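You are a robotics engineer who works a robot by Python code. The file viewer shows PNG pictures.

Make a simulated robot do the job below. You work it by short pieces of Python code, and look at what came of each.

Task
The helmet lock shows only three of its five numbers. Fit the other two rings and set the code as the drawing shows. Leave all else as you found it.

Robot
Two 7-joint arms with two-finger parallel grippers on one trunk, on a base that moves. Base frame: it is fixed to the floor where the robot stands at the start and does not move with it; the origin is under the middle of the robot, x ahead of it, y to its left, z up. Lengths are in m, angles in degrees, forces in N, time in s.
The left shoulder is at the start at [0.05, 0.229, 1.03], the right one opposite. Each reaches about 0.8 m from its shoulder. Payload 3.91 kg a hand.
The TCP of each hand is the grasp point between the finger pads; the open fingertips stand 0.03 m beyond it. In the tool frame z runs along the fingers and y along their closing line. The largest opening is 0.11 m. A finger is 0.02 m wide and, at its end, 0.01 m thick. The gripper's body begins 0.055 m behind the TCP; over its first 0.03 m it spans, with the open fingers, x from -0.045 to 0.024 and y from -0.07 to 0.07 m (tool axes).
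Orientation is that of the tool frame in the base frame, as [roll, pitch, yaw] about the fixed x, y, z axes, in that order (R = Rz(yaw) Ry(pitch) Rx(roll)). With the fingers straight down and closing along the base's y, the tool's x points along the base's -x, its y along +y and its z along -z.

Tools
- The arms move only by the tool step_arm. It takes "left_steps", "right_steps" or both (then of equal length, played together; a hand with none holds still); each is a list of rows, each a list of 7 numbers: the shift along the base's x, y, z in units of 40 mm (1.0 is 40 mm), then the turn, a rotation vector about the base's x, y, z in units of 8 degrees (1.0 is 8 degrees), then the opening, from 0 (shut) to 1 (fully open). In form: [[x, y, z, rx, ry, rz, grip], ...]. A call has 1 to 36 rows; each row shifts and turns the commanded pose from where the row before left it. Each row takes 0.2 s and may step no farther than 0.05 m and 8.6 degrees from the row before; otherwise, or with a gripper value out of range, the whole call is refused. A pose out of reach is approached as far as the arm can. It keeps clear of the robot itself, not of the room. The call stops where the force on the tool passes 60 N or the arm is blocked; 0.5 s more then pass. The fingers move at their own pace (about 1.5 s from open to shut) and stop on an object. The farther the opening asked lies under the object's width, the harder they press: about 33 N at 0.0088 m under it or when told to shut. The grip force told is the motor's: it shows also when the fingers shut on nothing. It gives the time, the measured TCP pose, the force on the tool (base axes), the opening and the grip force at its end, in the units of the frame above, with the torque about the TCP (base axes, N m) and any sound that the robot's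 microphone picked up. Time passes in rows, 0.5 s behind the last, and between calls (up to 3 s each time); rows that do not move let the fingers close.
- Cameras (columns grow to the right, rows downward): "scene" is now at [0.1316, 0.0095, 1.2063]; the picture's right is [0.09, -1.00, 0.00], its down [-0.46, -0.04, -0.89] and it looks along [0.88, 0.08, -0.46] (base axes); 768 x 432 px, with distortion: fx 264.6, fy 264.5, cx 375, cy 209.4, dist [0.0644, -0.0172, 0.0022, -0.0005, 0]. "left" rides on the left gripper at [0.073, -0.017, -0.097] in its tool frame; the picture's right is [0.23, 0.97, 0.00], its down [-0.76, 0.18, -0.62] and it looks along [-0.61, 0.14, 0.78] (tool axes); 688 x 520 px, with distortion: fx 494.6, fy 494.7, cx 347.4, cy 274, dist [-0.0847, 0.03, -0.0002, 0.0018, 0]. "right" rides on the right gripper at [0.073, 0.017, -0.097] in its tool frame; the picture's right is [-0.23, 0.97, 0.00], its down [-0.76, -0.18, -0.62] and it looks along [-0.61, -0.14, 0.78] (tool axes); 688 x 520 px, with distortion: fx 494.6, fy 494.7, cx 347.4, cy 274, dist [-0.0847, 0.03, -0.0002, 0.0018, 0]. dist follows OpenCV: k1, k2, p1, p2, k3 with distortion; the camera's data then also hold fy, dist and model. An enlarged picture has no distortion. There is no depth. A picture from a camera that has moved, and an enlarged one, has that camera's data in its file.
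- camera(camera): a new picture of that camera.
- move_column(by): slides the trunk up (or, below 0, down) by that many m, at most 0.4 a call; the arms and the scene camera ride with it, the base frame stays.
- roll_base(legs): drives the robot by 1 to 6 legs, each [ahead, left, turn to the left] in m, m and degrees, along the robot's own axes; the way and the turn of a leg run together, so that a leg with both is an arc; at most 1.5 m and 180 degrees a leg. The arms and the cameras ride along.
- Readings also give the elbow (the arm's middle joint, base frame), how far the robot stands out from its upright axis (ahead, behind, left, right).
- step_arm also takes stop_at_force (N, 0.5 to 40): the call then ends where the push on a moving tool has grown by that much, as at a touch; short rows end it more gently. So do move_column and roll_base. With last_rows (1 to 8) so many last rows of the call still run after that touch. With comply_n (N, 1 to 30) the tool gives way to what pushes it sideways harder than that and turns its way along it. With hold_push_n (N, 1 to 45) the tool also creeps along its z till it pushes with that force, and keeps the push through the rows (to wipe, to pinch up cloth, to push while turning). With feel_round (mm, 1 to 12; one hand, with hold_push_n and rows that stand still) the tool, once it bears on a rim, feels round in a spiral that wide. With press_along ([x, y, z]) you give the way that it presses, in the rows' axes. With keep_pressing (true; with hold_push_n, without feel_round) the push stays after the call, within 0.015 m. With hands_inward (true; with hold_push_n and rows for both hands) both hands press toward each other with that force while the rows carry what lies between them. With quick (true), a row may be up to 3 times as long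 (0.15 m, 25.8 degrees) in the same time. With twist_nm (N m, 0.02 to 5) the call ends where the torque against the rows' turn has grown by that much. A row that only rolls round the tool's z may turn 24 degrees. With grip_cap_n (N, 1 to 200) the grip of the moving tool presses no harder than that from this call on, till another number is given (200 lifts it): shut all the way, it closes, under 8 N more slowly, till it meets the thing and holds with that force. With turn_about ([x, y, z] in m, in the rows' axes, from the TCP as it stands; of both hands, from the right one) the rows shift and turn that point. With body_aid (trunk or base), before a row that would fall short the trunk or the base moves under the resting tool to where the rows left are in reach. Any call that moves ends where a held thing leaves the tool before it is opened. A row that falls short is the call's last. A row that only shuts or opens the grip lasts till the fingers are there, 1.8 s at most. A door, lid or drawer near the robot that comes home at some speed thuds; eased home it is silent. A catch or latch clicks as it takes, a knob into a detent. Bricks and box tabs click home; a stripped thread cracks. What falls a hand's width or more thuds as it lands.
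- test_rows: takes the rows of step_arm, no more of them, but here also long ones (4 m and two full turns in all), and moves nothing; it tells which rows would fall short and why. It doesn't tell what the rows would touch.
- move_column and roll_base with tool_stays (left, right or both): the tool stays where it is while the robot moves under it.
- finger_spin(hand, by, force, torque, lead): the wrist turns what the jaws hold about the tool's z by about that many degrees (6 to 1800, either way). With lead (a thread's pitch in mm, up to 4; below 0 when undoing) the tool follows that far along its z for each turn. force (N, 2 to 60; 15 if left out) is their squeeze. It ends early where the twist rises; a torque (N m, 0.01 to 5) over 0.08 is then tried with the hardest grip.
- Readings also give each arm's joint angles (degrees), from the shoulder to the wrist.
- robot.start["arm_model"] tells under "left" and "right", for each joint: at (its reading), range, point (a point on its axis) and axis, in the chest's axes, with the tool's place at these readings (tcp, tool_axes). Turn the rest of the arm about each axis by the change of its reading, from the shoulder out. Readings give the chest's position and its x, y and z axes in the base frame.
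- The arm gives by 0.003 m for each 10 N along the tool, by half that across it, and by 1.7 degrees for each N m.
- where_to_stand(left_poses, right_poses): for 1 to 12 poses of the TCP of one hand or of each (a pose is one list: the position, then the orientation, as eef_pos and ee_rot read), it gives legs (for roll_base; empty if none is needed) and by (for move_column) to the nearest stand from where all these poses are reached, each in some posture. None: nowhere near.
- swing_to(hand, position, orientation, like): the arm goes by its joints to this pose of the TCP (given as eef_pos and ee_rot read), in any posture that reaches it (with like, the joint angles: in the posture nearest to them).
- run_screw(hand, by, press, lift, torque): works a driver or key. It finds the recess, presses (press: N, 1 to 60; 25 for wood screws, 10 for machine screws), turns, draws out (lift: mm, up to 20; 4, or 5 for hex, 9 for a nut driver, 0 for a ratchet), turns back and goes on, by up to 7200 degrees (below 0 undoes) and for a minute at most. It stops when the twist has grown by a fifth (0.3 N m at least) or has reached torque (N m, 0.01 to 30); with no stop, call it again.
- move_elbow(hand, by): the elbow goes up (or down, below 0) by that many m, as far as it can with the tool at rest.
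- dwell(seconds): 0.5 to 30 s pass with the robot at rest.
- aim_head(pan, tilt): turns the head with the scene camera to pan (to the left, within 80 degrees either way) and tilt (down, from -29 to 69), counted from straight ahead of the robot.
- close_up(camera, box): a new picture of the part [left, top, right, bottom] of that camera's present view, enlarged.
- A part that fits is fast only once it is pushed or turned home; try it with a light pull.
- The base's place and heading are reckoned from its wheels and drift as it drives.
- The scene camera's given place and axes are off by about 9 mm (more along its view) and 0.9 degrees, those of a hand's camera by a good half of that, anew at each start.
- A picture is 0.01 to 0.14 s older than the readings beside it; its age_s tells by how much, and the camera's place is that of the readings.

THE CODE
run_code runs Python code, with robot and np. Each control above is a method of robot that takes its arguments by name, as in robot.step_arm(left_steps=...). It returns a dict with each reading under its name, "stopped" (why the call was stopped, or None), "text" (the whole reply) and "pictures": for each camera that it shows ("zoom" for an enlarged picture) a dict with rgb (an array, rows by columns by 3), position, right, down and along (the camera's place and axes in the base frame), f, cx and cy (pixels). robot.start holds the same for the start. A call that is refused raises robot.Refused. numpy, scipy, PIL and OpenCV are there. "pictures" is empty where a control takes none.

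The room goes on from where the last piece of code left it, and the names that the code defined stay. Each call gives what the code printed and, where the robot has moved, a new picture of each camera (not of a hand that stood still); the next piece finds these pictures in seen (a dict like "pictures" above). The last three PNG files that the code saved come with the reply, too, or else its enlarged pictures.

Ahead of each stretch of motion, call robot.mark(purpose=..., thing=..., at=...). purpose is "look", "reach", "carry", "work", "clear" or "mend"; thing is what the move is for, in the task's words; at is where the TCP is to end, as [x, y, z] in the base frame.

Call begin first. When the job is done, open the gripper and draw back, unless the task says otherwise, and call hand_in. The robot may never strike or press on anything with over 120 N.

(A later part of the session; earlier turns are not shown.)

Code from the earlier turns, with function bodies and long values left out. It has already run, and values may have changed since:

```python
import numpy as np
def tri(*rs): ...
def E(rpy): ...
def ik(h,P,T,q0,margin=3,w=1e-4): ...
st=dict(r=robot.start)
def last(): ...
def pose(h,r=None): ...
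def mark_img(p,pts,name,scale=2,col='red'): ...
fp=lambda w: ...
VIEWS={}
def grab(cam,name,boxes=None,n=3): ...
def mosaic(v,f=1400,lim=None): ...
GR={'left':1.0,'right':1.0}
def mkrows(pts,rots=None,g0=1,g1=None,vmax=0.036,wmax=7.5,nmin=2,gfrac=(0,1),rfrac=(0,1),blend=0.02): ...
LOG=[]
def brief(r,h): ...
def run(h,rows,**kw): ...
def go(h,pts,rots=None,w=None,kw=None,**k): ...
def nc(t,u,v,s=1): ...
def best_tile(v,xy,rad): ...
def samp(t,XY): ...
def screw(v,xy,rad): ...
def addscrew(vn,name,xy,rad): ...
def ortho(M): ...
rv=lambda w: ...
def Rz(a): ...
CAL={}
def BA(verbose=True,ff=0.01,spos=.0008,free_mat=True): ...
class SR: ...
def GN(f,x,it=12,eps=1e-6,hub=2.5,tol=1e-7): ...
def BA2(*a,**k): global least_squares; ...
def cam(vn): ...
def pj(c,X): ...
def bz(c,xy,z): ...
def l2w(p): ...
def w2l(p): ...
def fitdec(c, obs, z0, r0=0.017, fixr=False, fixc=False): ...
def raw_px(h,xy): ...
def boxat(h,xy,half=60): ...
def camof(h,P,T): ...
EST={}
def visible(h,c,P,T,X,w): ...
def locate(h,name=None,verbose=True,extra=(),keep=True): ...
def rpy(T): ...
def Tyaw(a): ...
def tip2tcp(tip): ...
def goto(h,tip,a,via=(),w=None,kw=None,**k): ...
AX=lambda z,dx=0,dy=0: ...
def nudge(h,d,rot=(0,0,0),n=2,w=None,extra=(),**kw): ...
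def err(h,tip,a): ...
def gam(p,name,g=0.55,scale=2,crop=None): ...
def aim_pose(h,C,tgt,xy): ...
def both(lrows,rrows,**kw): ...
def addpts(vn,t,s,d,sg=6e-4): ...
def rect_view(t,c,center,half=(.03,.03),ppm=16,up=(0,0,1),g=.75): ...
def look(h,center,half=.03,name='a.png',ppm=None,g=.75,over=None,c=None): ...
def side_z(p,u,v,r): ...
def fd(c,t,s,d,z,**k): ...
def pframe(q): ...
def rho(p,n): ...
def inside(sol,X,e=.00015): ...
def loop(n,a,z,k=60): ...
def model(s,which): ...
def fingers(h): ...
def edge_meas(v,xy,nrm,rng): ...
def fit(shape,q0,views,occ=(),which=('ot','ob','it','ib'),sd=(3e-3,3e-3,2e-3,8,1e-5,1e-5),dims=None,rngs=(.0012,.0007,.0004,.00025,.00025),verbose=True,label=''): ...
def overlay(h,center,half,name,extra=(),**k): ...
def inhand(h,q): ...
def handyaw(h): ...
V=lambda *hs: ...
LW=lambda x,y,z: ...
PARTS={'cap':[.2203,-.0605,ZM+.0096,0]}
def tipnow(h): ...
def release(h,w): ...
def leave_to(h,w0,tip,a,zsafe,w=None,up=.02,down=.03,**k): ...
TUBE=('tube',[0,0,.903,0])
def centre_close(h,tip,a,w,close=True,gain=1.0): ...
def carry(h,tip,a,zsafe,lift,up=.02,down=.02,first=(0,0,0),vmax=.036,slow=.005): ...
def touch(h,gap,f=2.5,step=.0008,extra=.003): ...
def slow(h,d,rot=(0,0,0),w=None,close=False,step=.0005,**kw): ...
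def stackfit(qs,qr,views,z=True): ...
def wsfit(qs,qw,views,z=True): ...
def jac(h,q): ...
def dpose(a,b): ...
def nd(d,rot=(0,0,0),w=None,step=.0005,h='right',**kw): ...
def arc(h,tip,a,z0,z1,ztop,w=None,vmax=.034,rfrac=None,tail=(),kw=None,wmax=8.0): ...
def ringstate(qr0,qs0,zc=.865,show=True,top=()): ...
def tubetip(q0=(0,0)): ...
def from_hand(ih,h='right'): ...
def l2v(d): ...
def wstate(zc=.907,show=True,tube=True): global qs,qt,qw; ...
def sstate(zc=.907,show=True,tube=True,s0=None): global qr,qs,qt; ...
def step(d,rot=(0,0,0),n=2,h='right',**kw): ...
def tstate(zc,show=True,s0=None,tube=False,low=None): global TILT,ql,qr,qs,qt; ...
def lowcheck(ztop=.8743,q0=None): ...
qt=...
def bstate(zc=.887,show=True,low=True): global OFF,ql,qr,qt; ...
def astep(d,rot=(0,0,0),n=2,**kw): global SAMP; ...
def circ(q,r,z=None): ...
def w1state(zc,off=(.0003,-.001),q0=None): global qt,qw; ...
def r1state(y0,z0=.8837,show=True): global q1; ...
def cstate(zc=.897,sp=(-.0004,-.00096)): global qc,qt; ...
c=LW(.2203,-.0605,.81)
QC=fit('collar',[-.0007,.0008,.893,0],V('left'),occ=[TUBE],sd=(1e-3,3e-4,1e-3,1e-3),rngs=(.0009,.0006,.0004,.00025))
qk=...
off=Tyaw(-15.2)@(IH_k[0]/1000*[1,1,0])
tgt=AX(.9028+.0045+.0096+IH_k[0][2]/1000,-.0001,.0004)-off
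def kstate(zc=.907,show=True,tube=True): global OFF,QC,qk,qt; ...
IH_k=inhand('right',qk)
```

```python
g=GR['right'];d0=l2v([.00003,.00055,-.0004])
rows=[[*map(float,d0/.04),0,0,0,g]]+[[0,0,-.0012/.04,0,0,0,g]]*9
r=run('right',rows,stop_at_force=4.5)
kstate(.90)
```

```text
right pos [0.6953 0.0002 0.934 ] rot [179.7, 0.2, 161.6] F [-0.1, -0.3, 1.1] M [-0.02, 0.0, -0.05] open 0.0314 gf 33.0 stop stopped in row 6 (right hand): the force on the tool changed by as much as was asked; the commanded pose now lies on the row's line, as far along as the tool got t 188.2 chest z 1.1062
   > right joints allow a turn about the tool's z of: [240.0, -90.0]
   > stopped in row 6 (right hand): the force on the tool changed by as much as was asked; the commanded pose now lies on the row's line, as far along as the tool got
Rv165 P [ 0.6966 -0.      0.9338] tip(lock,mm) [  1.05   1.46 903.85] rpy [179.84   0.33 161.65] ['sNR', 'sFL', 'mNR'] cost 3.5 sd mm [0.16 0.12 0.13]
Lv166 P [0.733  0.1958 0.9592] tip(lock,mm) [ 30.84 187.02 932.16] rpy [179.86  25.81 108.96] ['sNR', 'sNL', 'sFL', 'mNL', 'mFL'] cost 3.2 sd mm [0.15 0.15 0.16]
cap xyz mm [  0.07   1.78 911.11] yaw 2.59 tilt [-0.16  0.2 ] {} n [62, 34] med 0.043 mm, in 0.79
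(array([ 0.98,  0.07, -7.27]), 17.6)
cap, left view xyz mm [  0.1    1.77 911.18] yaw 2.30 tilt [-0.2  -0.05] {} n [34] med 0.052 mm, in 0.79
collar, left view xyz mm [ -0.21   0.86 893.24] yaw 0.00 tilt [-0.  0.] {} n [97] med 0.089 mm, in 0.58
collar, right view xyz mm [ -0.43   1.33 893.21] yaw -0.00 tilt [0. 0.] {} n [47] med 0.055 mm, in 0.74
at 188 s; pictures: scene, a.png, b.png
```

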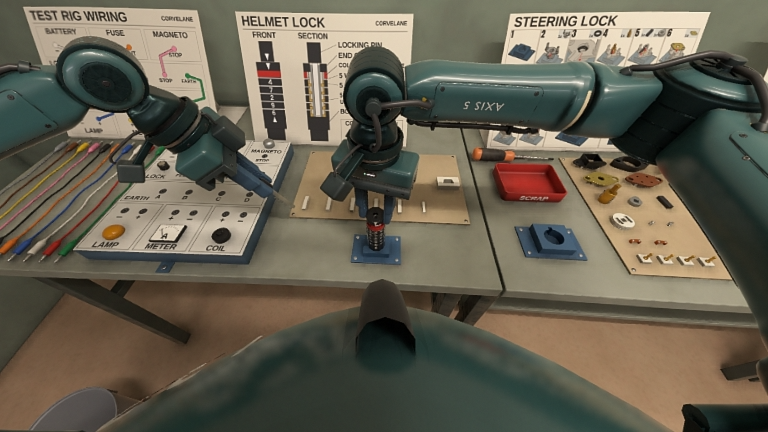

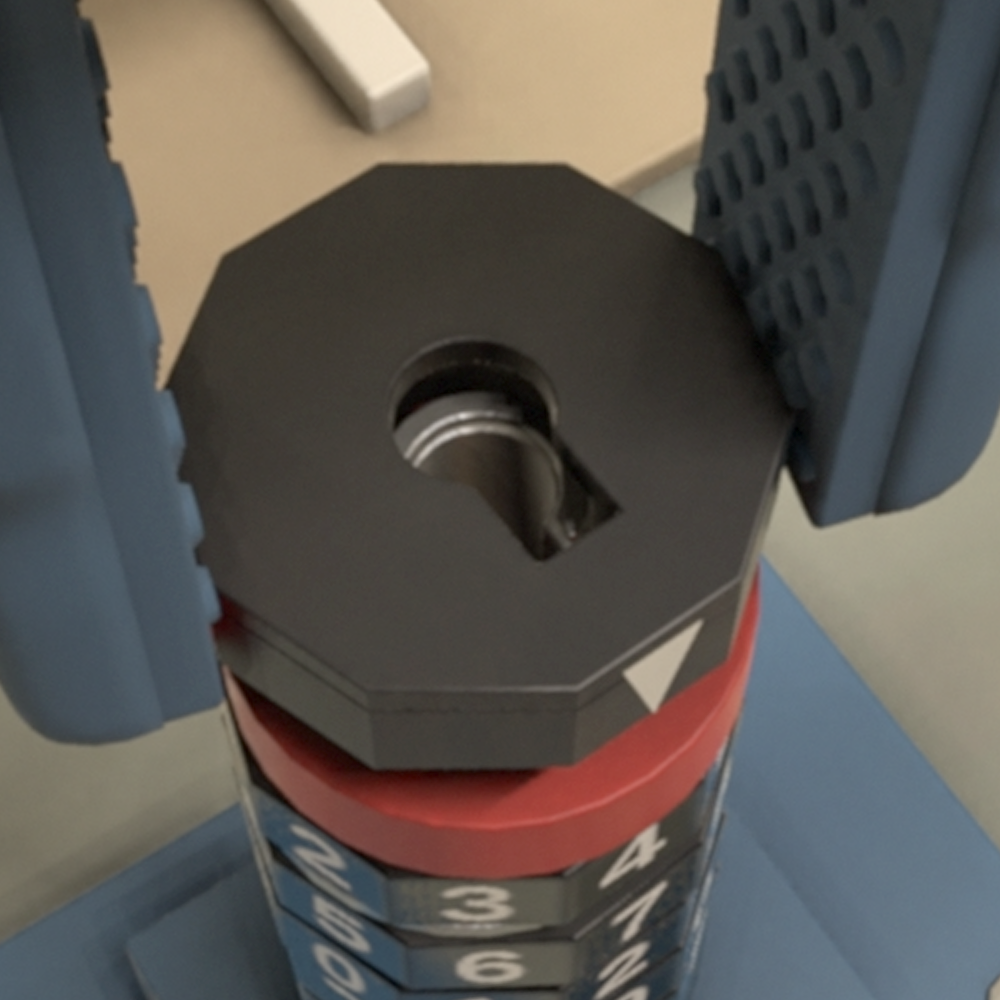

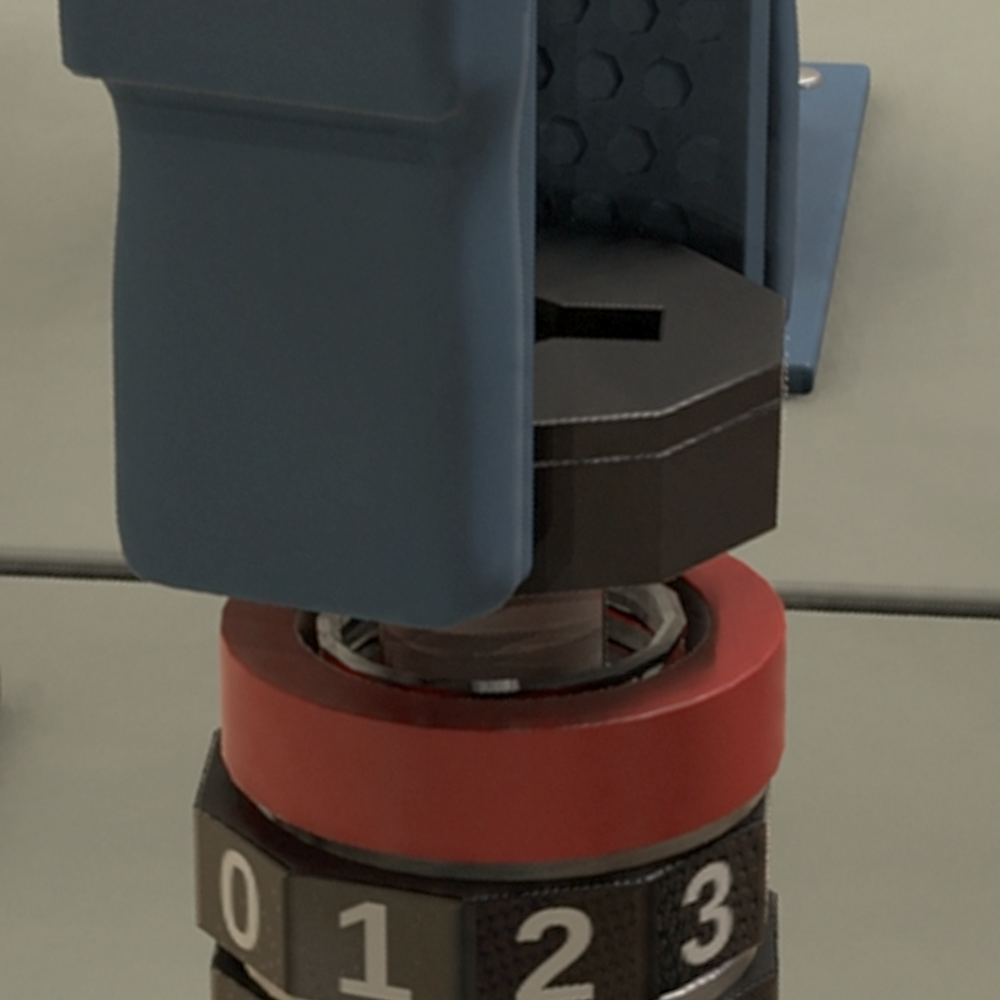

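```python
g=GR['right']
rows=[[*map(float,l2v(np.array(d)/1000)/.04),0,0,0,g] for d in ([0,-.3,1.0],[0,-.75,0])]
r=run('right',rows)
kstate(.90)
```

```text
right pos [ 0.6965 -0.0008  0.934 ] rot [179.7, 0.2, 161.6] F [1.0, -0.1, 0.8] M [0.01, 0.01, 0.0] open 0.0314 gf 32.7 stop None t 188.8 chest z 1.1062
   > right joints allow a turn about the tool's z of: [240.0, -90.0]
Rv167 P [ 0.6967 -0.001   0.9348] tip(lock,mm) [  1.22   0.53 904.76] rpy [179.81   0.25 161.62] ['sNR', 'sFL', 'mNR'] cost 3.0 sd mm [0.16 0.12 0.13]
Lv168 P [0.733  0.1959 0.9592] tip(lock,mm) [ 30.89 187.05 932.17] rpy [179.85  25.83 108.96] ['sNR', 'sNL', 'sFL', 'mNL', 'mFL'] cost 2.7 sd mm [0.15 0.15 0.16]
cap xyz mm [  0.23   0.83 912.03] yaw 2.70 tilt [-0.18  0.15] {} n [62, 33] med 0.049 mm, in 0.88
(array([ 1.  ,  0.06, -7.27]), 17.74)
cap, left view xyz mm [  0.18   0.82 912.11] yaw 2.31 tilt [-0.24 -0.27] {} n [33] med 0.048 mm, in 0.88
collar, left view xyz mm [ -0.57   0.85 893.54] yaw 0.00 tilt [ 0. -0.] {} n [103] med 0.066 mm, in 0.78
collar, right view xyz mm [ -0.58   0.7  893.21] yaw -0.00 tilt [0. 0.] {} n [45] med 0.059 mm, in 0.76
at 189 s; pictures: scene, a.png, b.png
```

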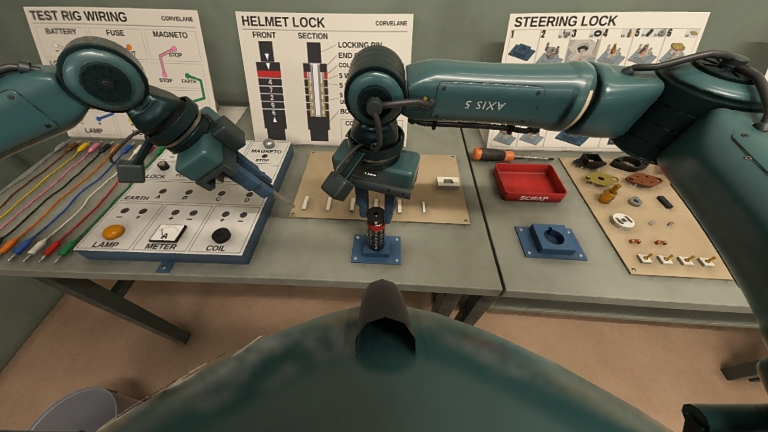

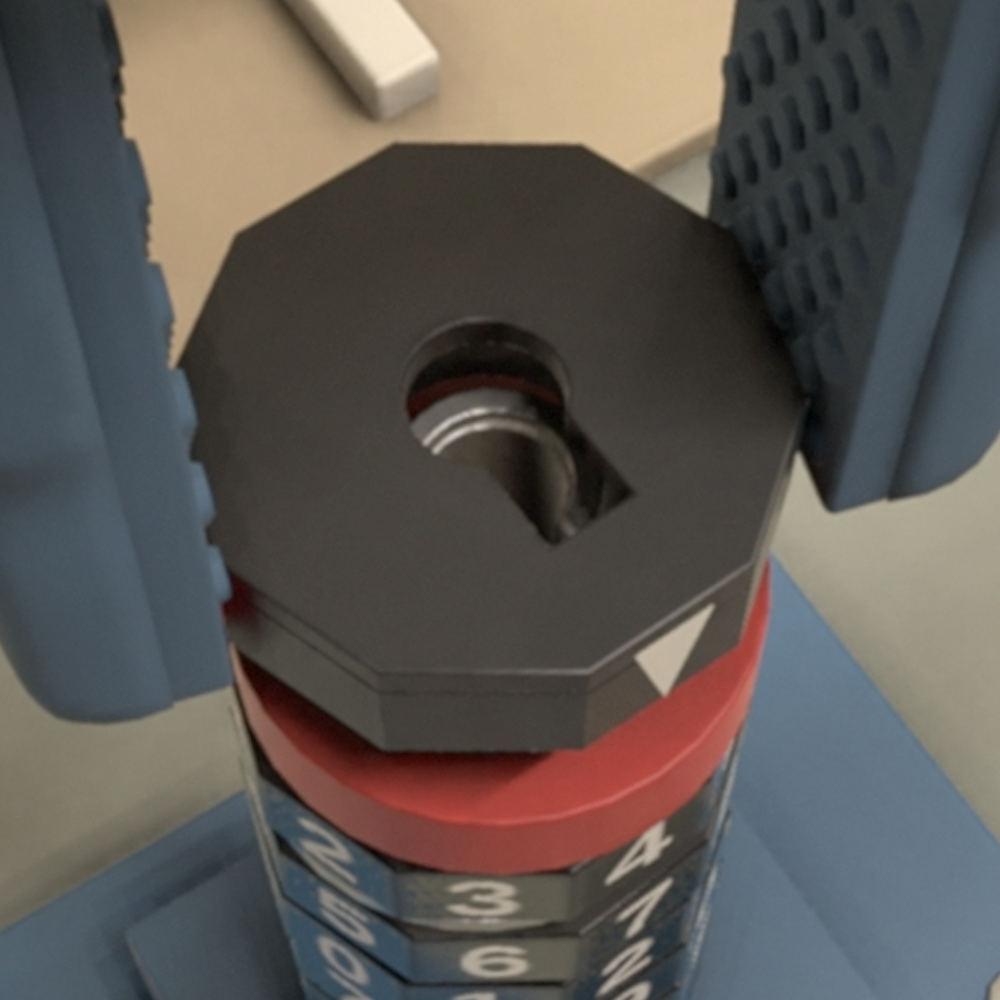

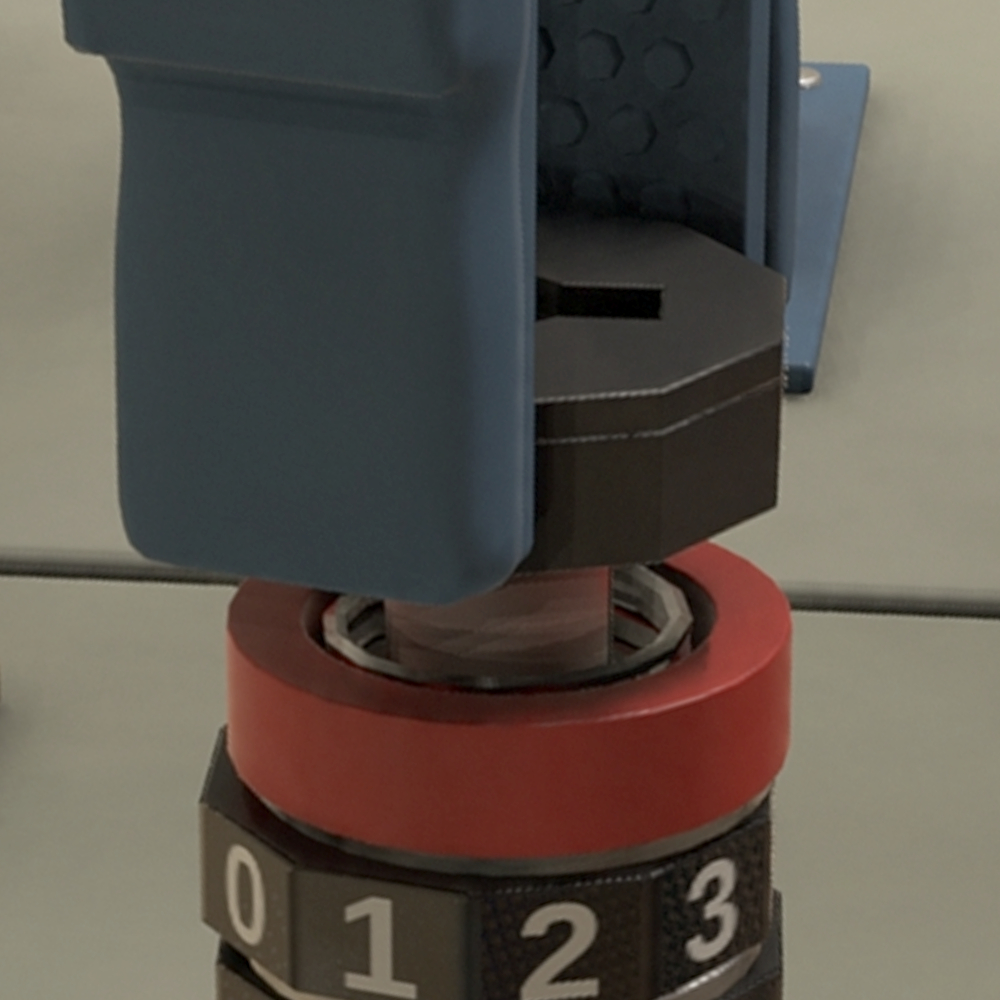

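```python
g=GR['right'];d0=l2v([-.0001,-.00042,-.0002])
rows=[[*map(float,d0/.04),0,0,0,g]]+[[0,0,-.0016/.04,0,0,0,g]]*2+[[0,0,-.0012/.04,0,0,0,g]]*4
r=run('right',rows,stop_at_force=5)
print(r['text'][-400:])
kstate(.90)
```

```text
right pos [ 0.6958 -0.0023  0.928 ] rot [179.6, 0.2, 161.7] F [-0.3, 1.4, 3.6] M [0.01, 0.03, 0.0] open 0.0314 gf 33.3 stop None t 190.4 chest z 1.1063
   > right joints allow a turn about the tool's z of: [250.0, -90.0]
2.4, -74.2]
right_elbow: [0.6616, -0.3001, 1.1011]
right joints allow a turn about the tool's z of: [250.0, -90.0]
trunk travel left (down, up): [-0.326, 0.177]
robot x, y, heading: [0.3121, -0.0031, 0.1]
stands out: [0.474, 0.295, 0.568, 0.348]
chest position: [0.3102, -0.0027, 1.1063]
chest axes: [[1.0, -0.0025, 0.0003], [0.0025, 1.0, -0.0001], [-0.0003, 0.0001, 1.0]]
head pan, tilt: [0.0, 50.0]
Rv169 P [ 0.6965 -0.0022  0.928 ] tip(lock,mm) [  1.11  -0.71 897.96] rpy [179.72   0.32 161.67] ['sNR', 'sFL', 'mNR'] cost 4.1 sd mm [0.15 0.11 0.13]
Lv170 P [0.7328 0.1959 0.9593] tip(lock,mm) [ 30.69 187.08 932.28] rpy [179.84  25.83 108.95] ['sNR', 'sNL', 'sFL', 'mNR', 'mNL', 'mFR', 'mFL'] cost 2.4 sd mm [0.13 0.12 0.14]
cap xyz mm [  0.17  -0.44 905.12] yaw 2.73 tilt [-0.19  0.15] {} n [62, 31] med 0.027 mm, in 0.88
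(array([ 0.94,  0.05, -7.17]), 17.71)
cap, left view xyz mm [  0.17  -0.44 905.13] yaw 2.76 tilt [-0.23  0.16] {} n [32] med 0.038 mm, in 0.84
collar, left view xyz mm [ -0.24   0.84 893.77] yaw 0.00 tilt [ 0. -0.] {} n [43] med 0.052 mm, in 0.77
collar, right view xyz mm [ -0.28   0.17 893.21] yaw -0.00 tilt [0. 0.] {} n [36] med 0.078 mm, in 0.61
at 190 s; pictures: scene, right, a.png, b.png
```

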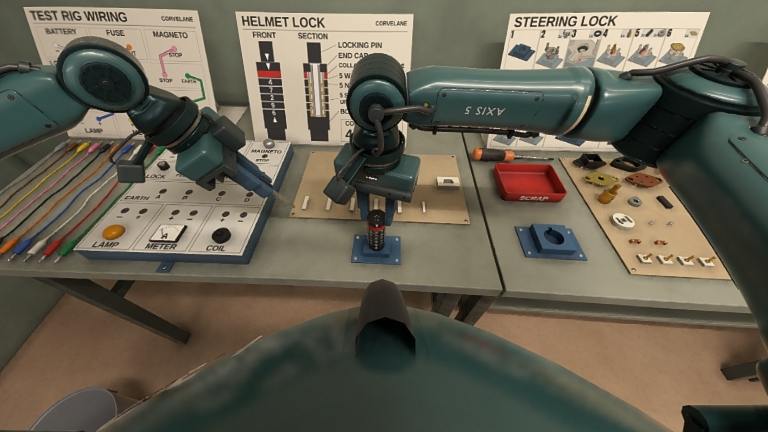

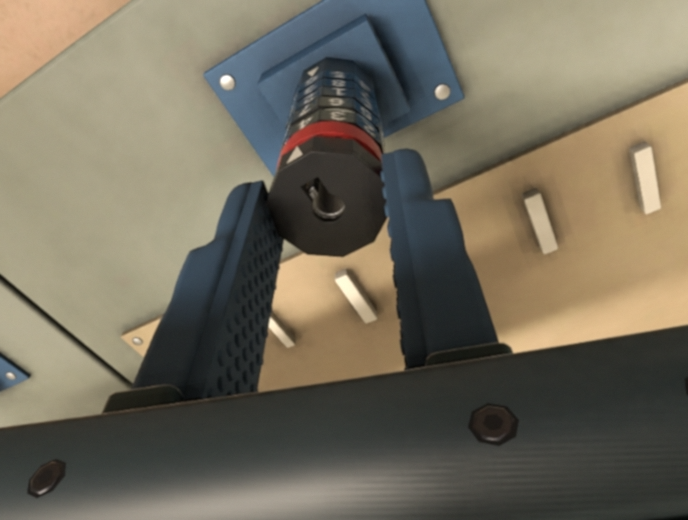

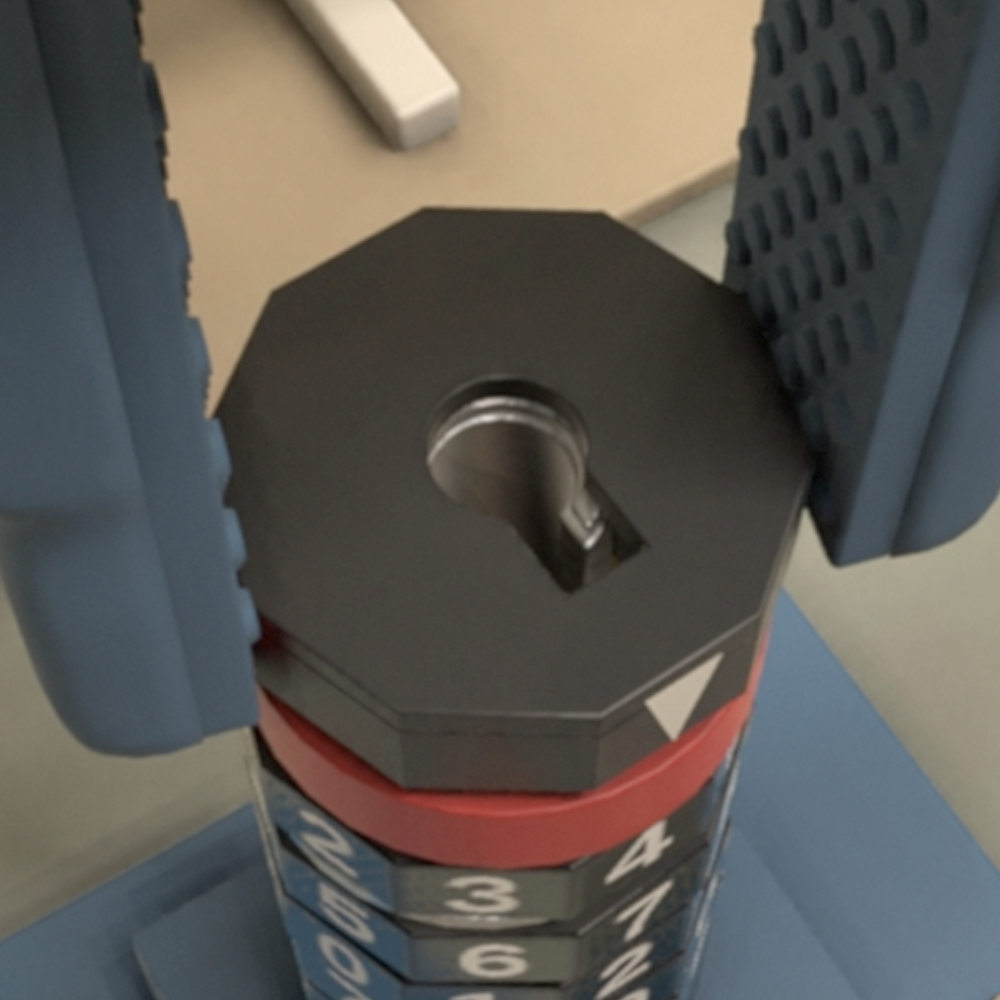

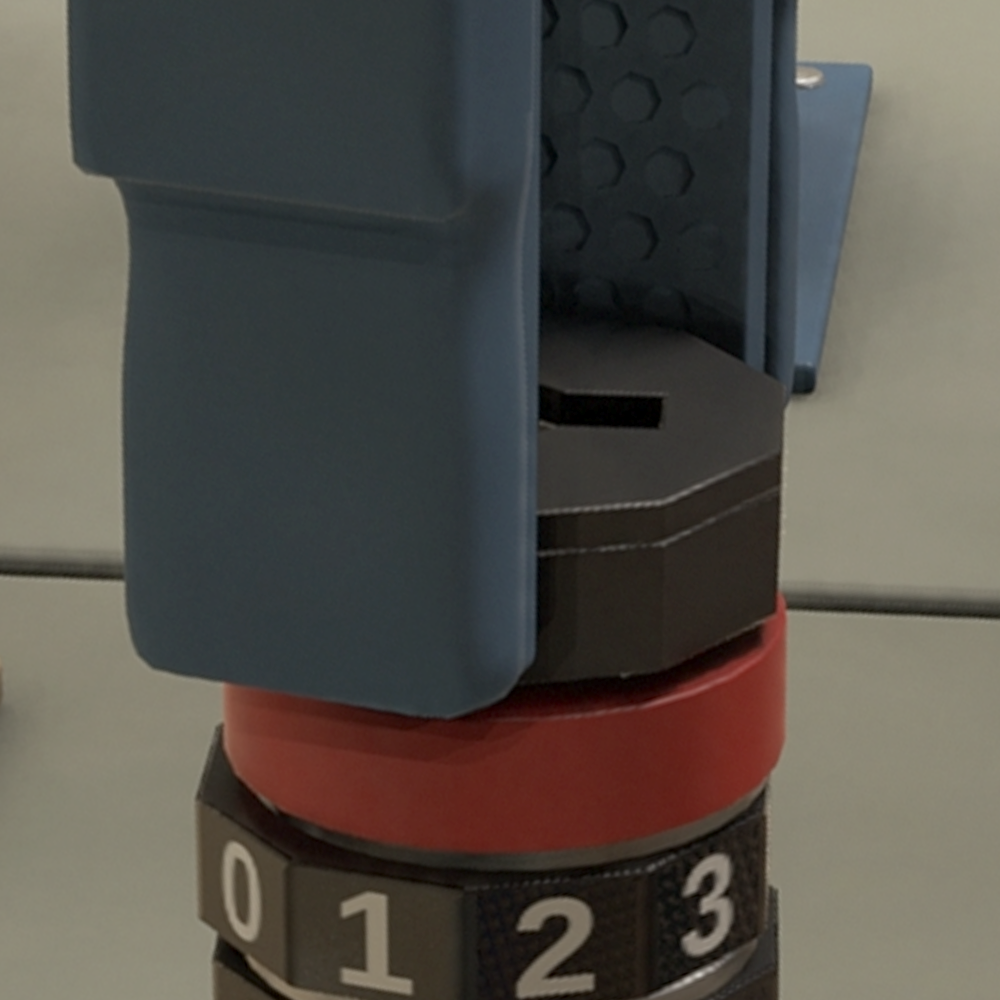

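```python
print(r['text'])
for l in LOG:
    t=l[3]['text']
    s=[x for x in t.split('\n') if any(k in x.lower() for k in ('sound','click','pop','thud','heard','snap'))]
    if s or (l[0]=='right' and 15<l[3]['clock']<36): print(l[0],l[3]['clock'],np.round(l[1][:3]*1000,1),np.round(l[1][3:],1),l[2],l[3][l[0]+'_eef_pos'],l[3][l[0]+'_force'],l[3][l[0]+'_moment'],s)
print([ (k,np.round(w2l(v['est'][0]+v['est'][1]@[0,0,.03])[0]*1000,1).tolist()) for k,v in VIEWS.items() if 'est' in v][:30])
```

```text
clock: 190.4
left_eef_pos: [0.7324, 0.1961, 0.9585]
left_ee_rot: [179.8, 25.8, 109.0]
left_force: [-0.4, -0.3, -0.5]
left_moment: [0.03, -0.01, -0.01]
left_opening: 0.0162
left_gripper_force: 33.3
left_joint angles: [77.8, 64.5, -70.9, 118.0, 97.1, -74.9, -18.7]
left_elbow: [0.5068, 0.499, 1.0798]
right_eef_pos: [0.6958, -0.0023, 0.928]
right_ee_rot: [179.6, 0.2, 161.7]
right_force: [-0.3, 1.4, 3.6]
right_moment: [0.01, 0.03, 0.0]
right_opening: 0.0314
right_gripper_force: 33.3
right_joint angles: [89.4, 16.5, -87.2, 104.2, -90.3, 92.4, -74.2]
right_elbow: [0.6616, -0.3001, 1.1011]
right joints allow a turn about the tool's z of: [250.0, -90.0]
trunk travel left (down, up): [-0.326, 0.177]
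robot x, y, heading: [0.3121, -0.0031, 0.1]
stands out: [0.474, 0.295, 0.568, 0.348]
chest position: [0.3102, -0.0027, 1.1063]
chest axes: [[1.0, -0.0025, 0.0003], [0.0025, 1.0, -0.0001], [-0.0003, 0.0001, 1.0]]
head pan, tilt: [0.0, 50.0]
right 17.2 [  8.1 178.4 -90.9] [  0.    0.  -21.2] {} [0.6966, -0.0015, 0.9474] [-0.5, -0.2, 0.4] [0.02, -0.01, -0.01] []
right 18.1 [ -0.8   0.  -21.1] [-0.1 -0.3 -0.1] {} [0.6945, -0.0014, 0.9265] [0.3, 0.5, -0.5] [0.03, -0.03, 0.0] []
right 19.0 [ 0.8 -0.3 -0.3] [-0.   0.3 -0.1] {} [0.6962, -0.0008, 0.9258] [0.1, -0.1, 2.8] [-0.01, -0.06, 0.01] []
right 20.4 [0. 0. 3.] [0. 0. 0.] {'stop_at_force': 5} [0.6965, -0.0016, 0.9273] [0.6, 0.1, -2.0] [0.0, -0.06, 0.02] []
right 21.3 [ 0.   0.  -2.6] [0. 0. 0.] {} [0.6952, -0.0012, 0.9274] [1.8, 0.6, 0.8] [-0.05, -0.1, 0.03] []
right 22.4 [0. 0. 0.] [ 0.  0. 24.] {'twist_nm': 0.5} [0.6965, -0.0012, 0.9276] [-0.5, -0.1, 0.4] [-0.06, 0.01, 0.03] []
right 25.1 [0. 0. 4.] [0. 0. 6.] {'twist_nm': 0.9} [0.6957, 0.0, 0.9316] [-0.2, 0.1, 0.5] [0.0, -0.01, 0.02] ['heard: pop']
right 28.1 [217.5 -73.9 -90.6] [-0.1  0.2 -5.4] {} [0.914, -0.0754, 0.8417] [0.1, 0.9, 1.2] [-0.02, 0.04, 0.0] []
right 29.9 [ 0.   0.  -8.4] [0. 0. 0.] {'stop_at_force': 2.5} [0.9136, -0.0748, 0.8351] [-1.3, -0.3, 2.0] [0.03, 0.0, 0.0] []
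right 30.5 [0. 0. 0.] [0. 0. 0.] {} [0.9135, -0.0749, 0.835] [-0.5, 0.3, 0.1] [0.0, -0.01, 0.01] []
right 34.1 [-217.4   73.5   82.1] [ 0.1 -0.1 12.9] {} [0.6948, 0.0018, 0.9167] [0.1, 0.0, 0.4] [-0.01, -0.02, -0.02] []
right 35.2 [ 0.3 -2.6  1. ] [0.1 0.  0. ] {} [0.696, -0.002, 0.917] [0.3, 0.1, 0.1] [0.01, -0.02, -0.02] []
[('Lv1', [-2.0, -4.6, 952.7]), ('Lv2', [-1.7, -0.6, 911.0]), ('Lv3', [-1.7, -0.6, 910.9]), ('Lv4', [-0.8, 0.8, 907.2]), ('Lv5', [1.0, 1.3, 984.9]), ('Rv6', [2.2, -178.3, 1007.9]), ('Rv7', [0.2, -0.1, 917.7]), ('Lv8', [30.6, 187.0, 932.3]), ('Rv9', [-0.9, 0.4, 897.1]), ('Rv10', [0.3, 0.3, 897.2]), ('Rv11', [0.0, 0.2, 898.8]), ('Rv12', [-0.4, 0.2, 897.3]), ('Rv13', [0.4, 0.3, 897.2]), ('Rv14', [0.7, 1.1, 902.1]), ('Lv15', [31.0, 187.0, 932.1]), ('Rv16', [221.7, -60.6, 811.8]), ('Rv17', [221.3, -60.7, 805.4]), ('Lv18', [30.8, 187.1, 932.1]), ('Rv19', [-0.4, 2.5, 886.5]), ('Lv20', [30.8, 187.0, 932.2]), ('Rv21', [0.6, -1.1, 888.2]), ('Rv22', [173.9, 2.9, 810.4]), ('Rv23', [174.4, 3.5, 808.5]), ('Rv24', [1.6, 0.2, 879.9]), ('Lv25', [30.8, 187.0, 932.2]), ('Rv26', [0.0, -0.9, 881.9]), ('Rv27', [108.8, 8.7, 812.7]), ('Rv28', [106.5, 7.4, 809.1]), ('Rv29', [106.6, 7.3, 809.0]), ('Lv30', [30.8, 187.0, 932.2])]
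at 190 s; pictures: none, as the robot has not moved
```

```python
for vs in (['Rv7'],['Rv9'],['Lv8'],['Rv7','Rv9','Lv8']):
    occ=[('fing',*CAL['C'][n][2:],VIEWS[n]['open']) for n in vs if n[0]=='R'][:1]
    try: fit('cap',[0,.0003,.905,0],vs,occ=occ,which=('ot','ob'),sd=(1e-3,1e-3,2e-3,5),rngs=(.0012,.0009,.0006,.0004,.00025),label=str(vs))
    except Exception as e: print(vs,e)
print([len(VIEWS[n]['tiles']) for n in ('Rv7','Rv9','Lv8')])
```

```text
['Rv7'] xyz mm [  0.28  -0.04 904.86] yaw 0.13 tilt [0. 0.] {} n [77] med 0.032 mm, in 0.79
['Rv9'] xyz mm [  0.36  -0.31 904.02] yaw 0.20 tilt [0. 0.] {} n [72] med 0.047 mm, in 0.64
['Lv8'] xyz mm [ -0.57   0.84 905.74] yaw 2.12 tilt [-0.  0.] {} n [35] med 0.044 mm, in 0.77
['Rv7', 'Rv9', 'Lv8'] xyz mm [ -0.04   0.12 905.27] yaw 0.17 tilt [0. 0.] {} n [77, 73, 27] med 0.099 mm, in 0.51
[6, 5, 16]
at 190 s; pictures: none, as the robot has not moved
```

```python
robot.mark(purpose='work',thing='end cap',at=list(map(float,EST['right'][0]-[0,0,.0005])))
g=GR['right'];d0=l2v([-.0001,.0006,-.0006])
rows=[[*map(float,d0/.04),0,0,0,g]]+[[0,0,-.0012/.04,0,0,0,g]]*5
r=run('right',rows,stop_at_force=20)
print([x for x in r['text'].split('\n') if 'heard' in x or 'stopp' in x])
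kstate(.90)
```

```text
right pos [ 0.6972 -0.0013  0.9274] rot [179.8, 0.4, 161.7] F [-1.3, -2.3, 17.1] M [-0.15, 0.13, -0.02] open 0.0314 gf 32.5 stop None t 192.0 chest z 1.1059
   > right joints allow a turn about the tool's z of: [250.0, -90.0]
   > heard: snap
['heard: snap']
Rv171 P [ 0.6961 -0.001   0.9278] tip(lock,mm) [  0.67   0.41 897.8 ] rpy [179.84   0.39 161.67] ['sNR', 'sFL', 'mNR'] cost 2.5 sd mm [0.15 0.11 0.13]
Lv172 P [0.7322 0.1957 0.9594] tip(lock,mm) [ 30.08 186.85 932.42] rpy [179.77  25.84 108.92] ['sNR', 'sNL', 'sFL', 'mNR', 'mNL', 'mFL'] cost 4.9 sd mm [0.15 0.13 0.15]
cap xyz mm [ -0.28   0.66 905.06] yaw 2.41 tilt [0.09 0.74] {} n [62, 34] med 0.039 mm, in 0.85
(array([ 0.93,  0.03, -7.27]), 17.4)
cap, left view xyz mm [ -0.26   0.67 905.03] yaw 1.74 tilt [0.09 0.95] {} n [34] med 0.032 mm, in 0.79
collar, left view xyz mm [ -0.48   0.84 893.24] yaw 0.00 tilt [ 0. -0.] {} n [43] med 0.052 mm, in 0.60
collar, right view xyz mm [ -0.81   0.94 893.2 ] yaw -0.00 tilt [0. 0.] {} n [37] med 0.051 mm, in 0.89
at 192 s; pictures: scene, a.png, b.png
```

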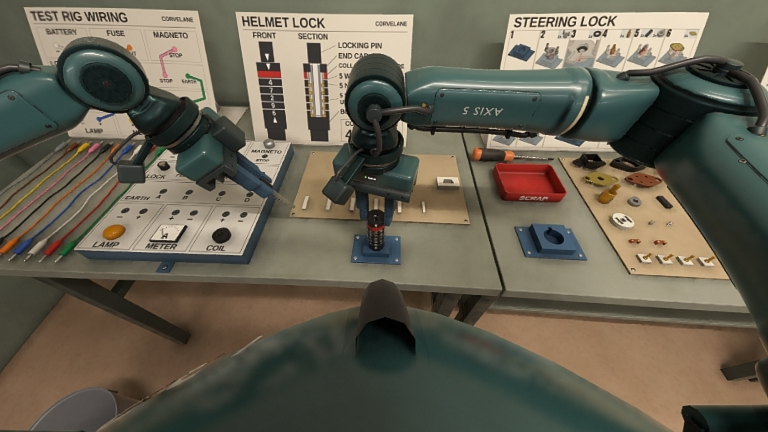

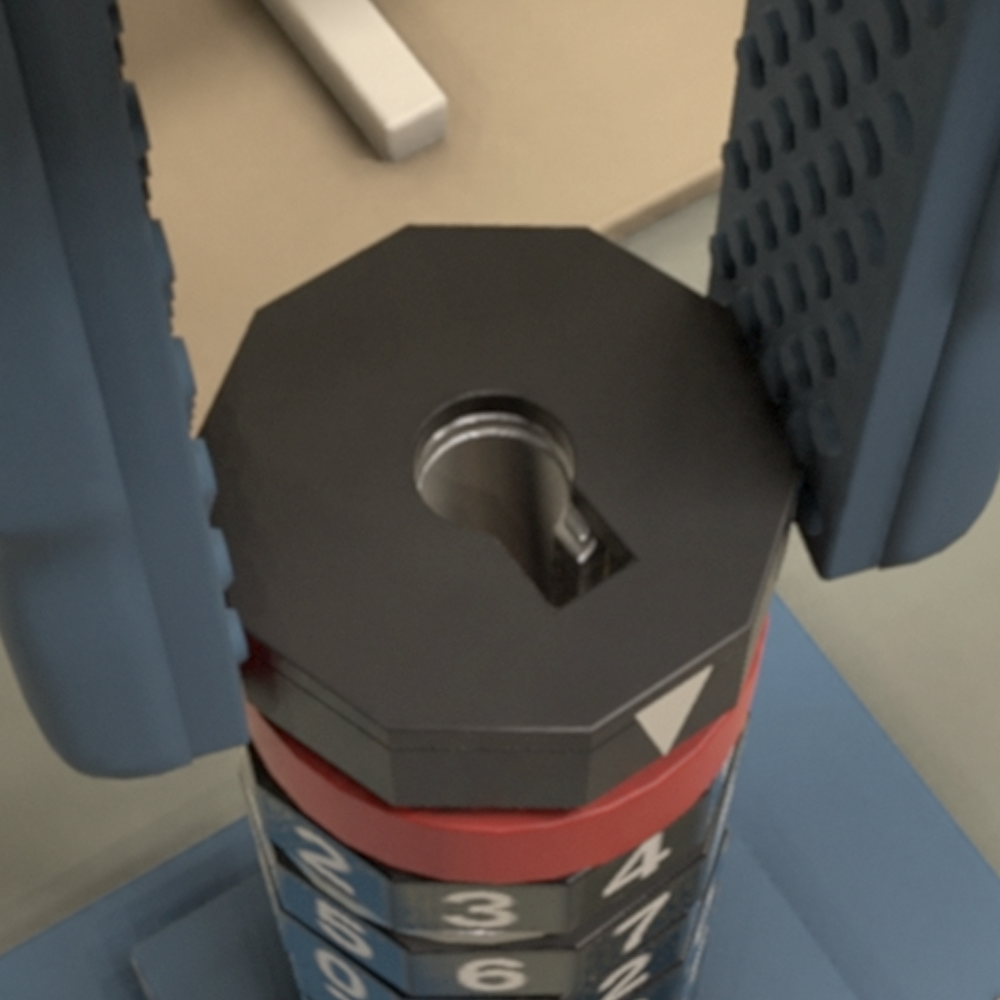

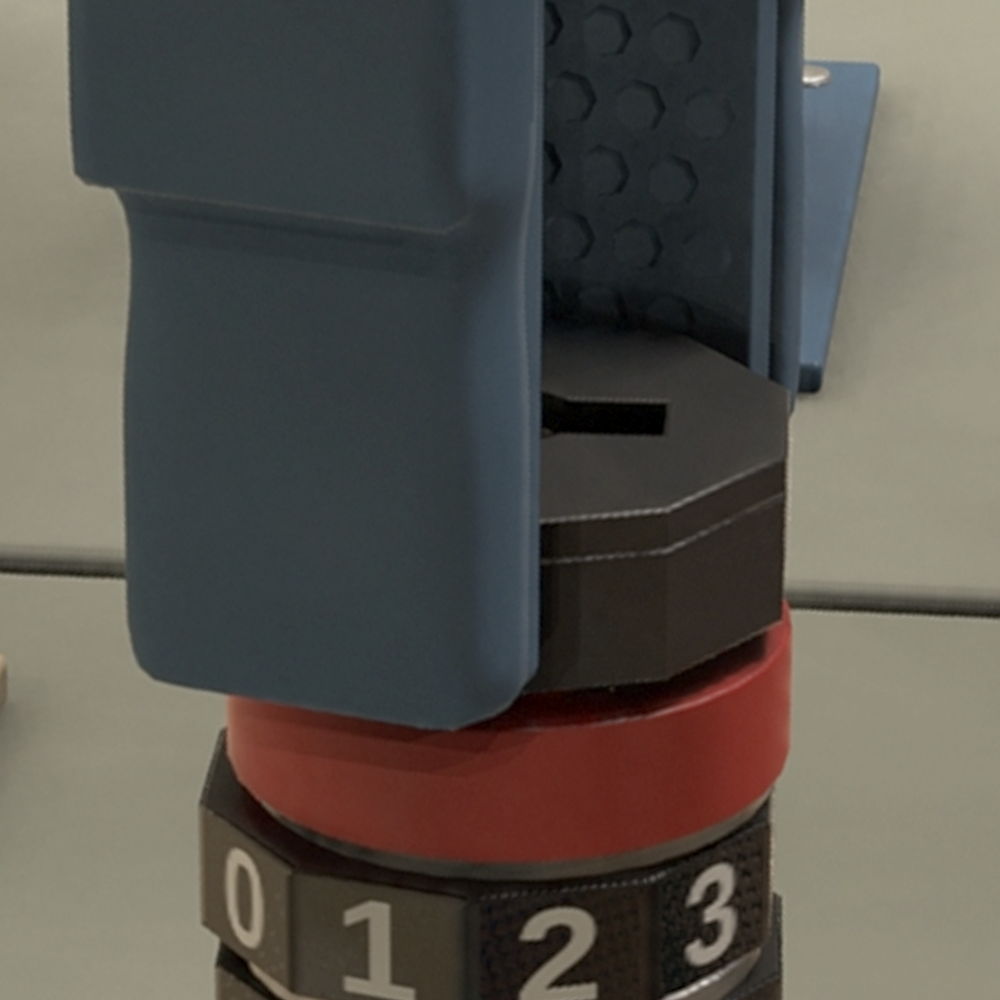

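```python
g=GR['right']
r=run('right',[[0,0,s/1000/.04,0,0,0,g] for s in (2.5,2.8,2.0,1.4)]+[[0,0,0,0,0,0,g]]*3)
print([x for x in r['text'].split('\n') if 'heard' in x or 'mean' in x])
kstate(.90)
```

```text
right pos [ 0.6971 -0.0015  0.9274] rot [179.7, 0.3, 161.6] F [-0.2, -0.7, 2.8] M [-0.04, 0.0, 0.05] open 0.0314 gf 32.7 stop None t 193.4 chest z 1.1055
   > right joints allow a turn about the tool's z of: [250.0, -90.0]
['left_mean force: [-0.09, -0.47, -0.18]', 'right_mean force: [0.07, -0.16, 2.41]']
Rv173 P [ 0.6961 -0.0012  0.9279] tip(lock,mm) [  0.64   0.25 897.91] rpy [179.79   0.35 161.65] ['sNR', 'sFL', 'mNR'] cost 2.7 sd mm [0.15 0.11 0.13]
Lv174 P [0.7329 0.1958 0.9595] tip(lock,mm) [ 30.78 186.94 932.45] rpy [179.82  25.82 108.94] ['sNR', 'sNL', 'sFL', 'mNR', 'mNL', 'mFL'] cost 3.1 sd mm [0.15 0.13 0.15]
cap xyz mm [ -0.29   0.52 905.14] yaw 2.55 tilt [-0.11  0.7 ] {} n [62, 32] med 0.038 mm, in 0.86
(array([ 0.93,  0.05, -7.24]), 17.56)
cap, left view xyz mm [ -0.35   0.52 905.11] yaw 2.01 tilt [-0.02  0.87] {} n [34] med 0.031 mm, in 0.82
collar, left view xyz mm [ -0.64   0.84 893.39] yaw -0.00 tilt [ 0. -0.] {} n [42] med 0.034 mm, in 0.62
collar, right view xyz mm [ -0.8    0.78 893.21] yaw -0.00 tilt [0. 0.] {} n [37] med 0.056 mm, in 0.84
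at 193 s; pictures: scene, a.png, b.png
```

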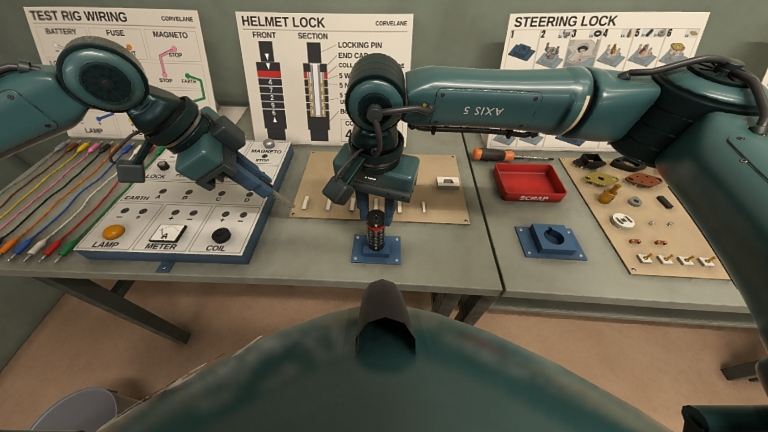

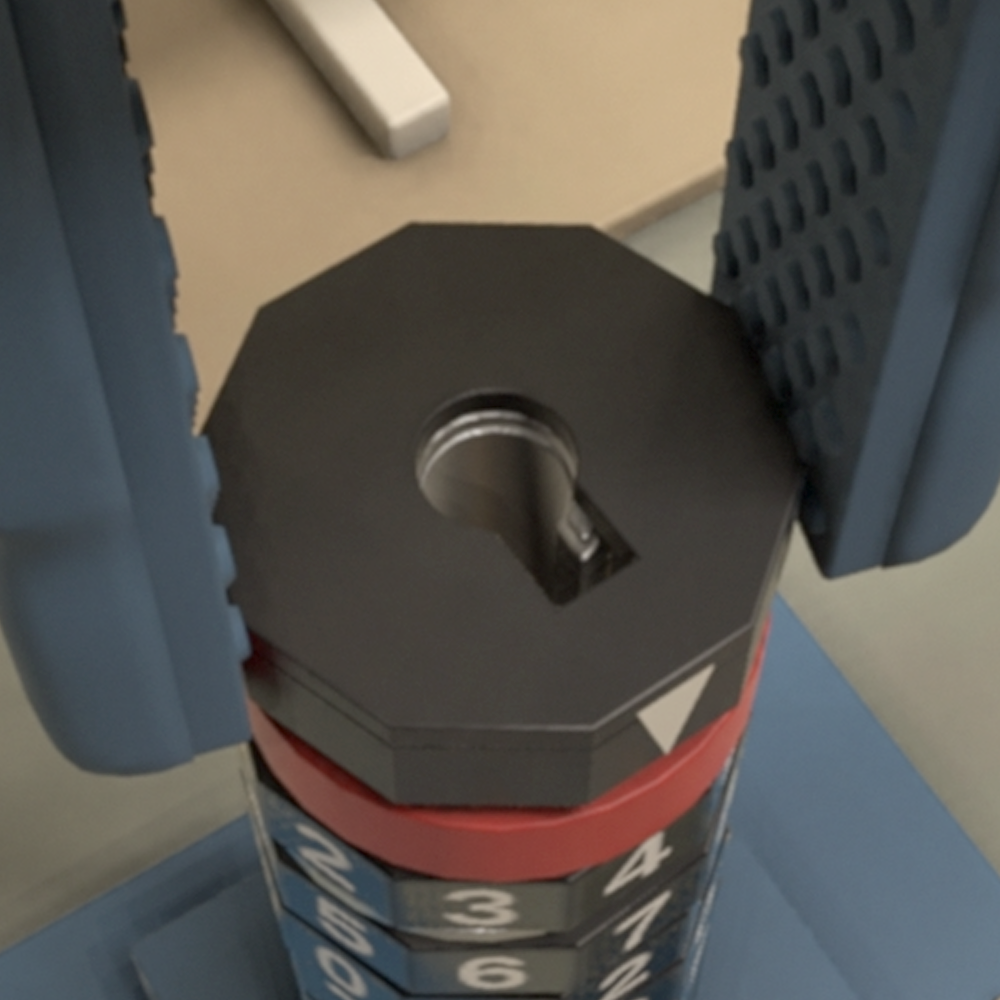

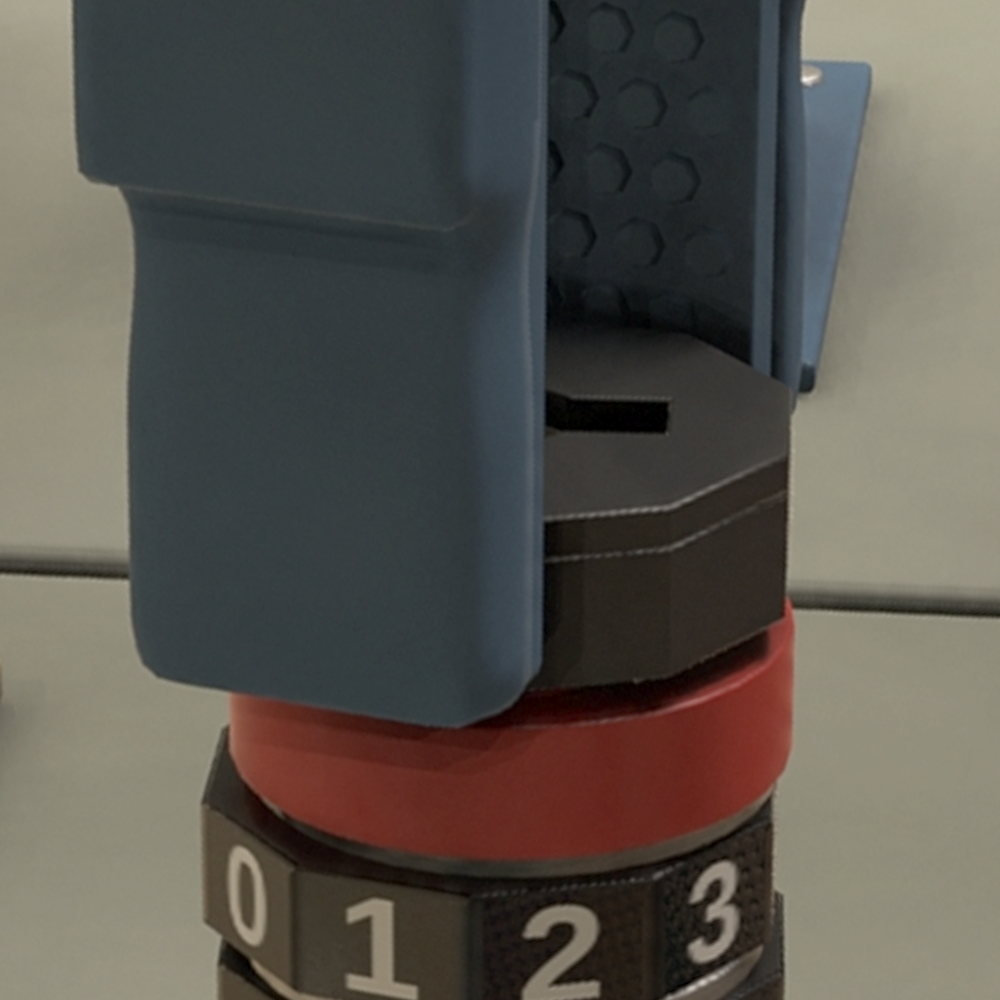

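```python
r=run('right',[[0,0,s/1000/.04,0,0,0,g] for s in (1.5,1.5)]+[[0,0,0,0,0,0,g]]*3)
print([x for x in r['text'].split('\n') if 'heard' in x or 'mean' in x])
kstate(.90)
```

```text
right pos [ 0.6964 -0.0017  0.93  ] rot [179.7, 0.3, 161.6] F [0.2, 0.6, -1.5] M [0.01, 0.01, 0.02] open 0.0314 gf 32.7 stop None t 194.5 chest z 1.1055
   > right joints allow a turn about the tool's z of: [240.0, -90.0]
['left_mean force: [-0.22, -0.11, -0.2]', 'right_mean force: [0.06, -0.08, -2.32]']
Rv175 P [ 0.6961 -0.0014  0.9301] tip(lock,mm) [  0.67   0.05 900.11] rpy [179.79   0.32 161.65] ['sNR', 'sFL', 'mNR'] cost 1.9 sd mm [0.16 0.12 0.13]
Lv176 P [0.7331 0.1958 0.9593] tip(lock,mm) [ 30.93 186.97 932.27] rpy [179.84  25.81 108.95] ['sNR', 'sNL', 'sFL', 'mNR', 'mNL', 'mFL'] cost 3.0 sd mm [0.15 0.13 0.15]
cap xyz mm [ -0.25   0.3  907.31] yaw 2.53 tilt [-0.1  0.6] {} n [62, 33] med 0.041 mm, in 0.88
(array([ 0.92,  0.03, -7.2 ]), 17.54)
cap, left view xyz mm [ -0.37   0.3  907.23] yaw 1.66 tilt [0.09 1.02] {} n [34] med 0.031 mm, in 0.88
collar, left view xyz mm [ -0.92   0.83 893.65] yaw -0.00 tilt [ 0. -0.] {} n [42] med 0.137 mm, in 0.45
collar, right view xyz mm [ -0.04   0.15 893.21] yaw -0.00 tilt [0. 0.] {} n [38] med 0.086 mm, in 0.61
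at 195 s; pictures: scene, a.png, b.png
```

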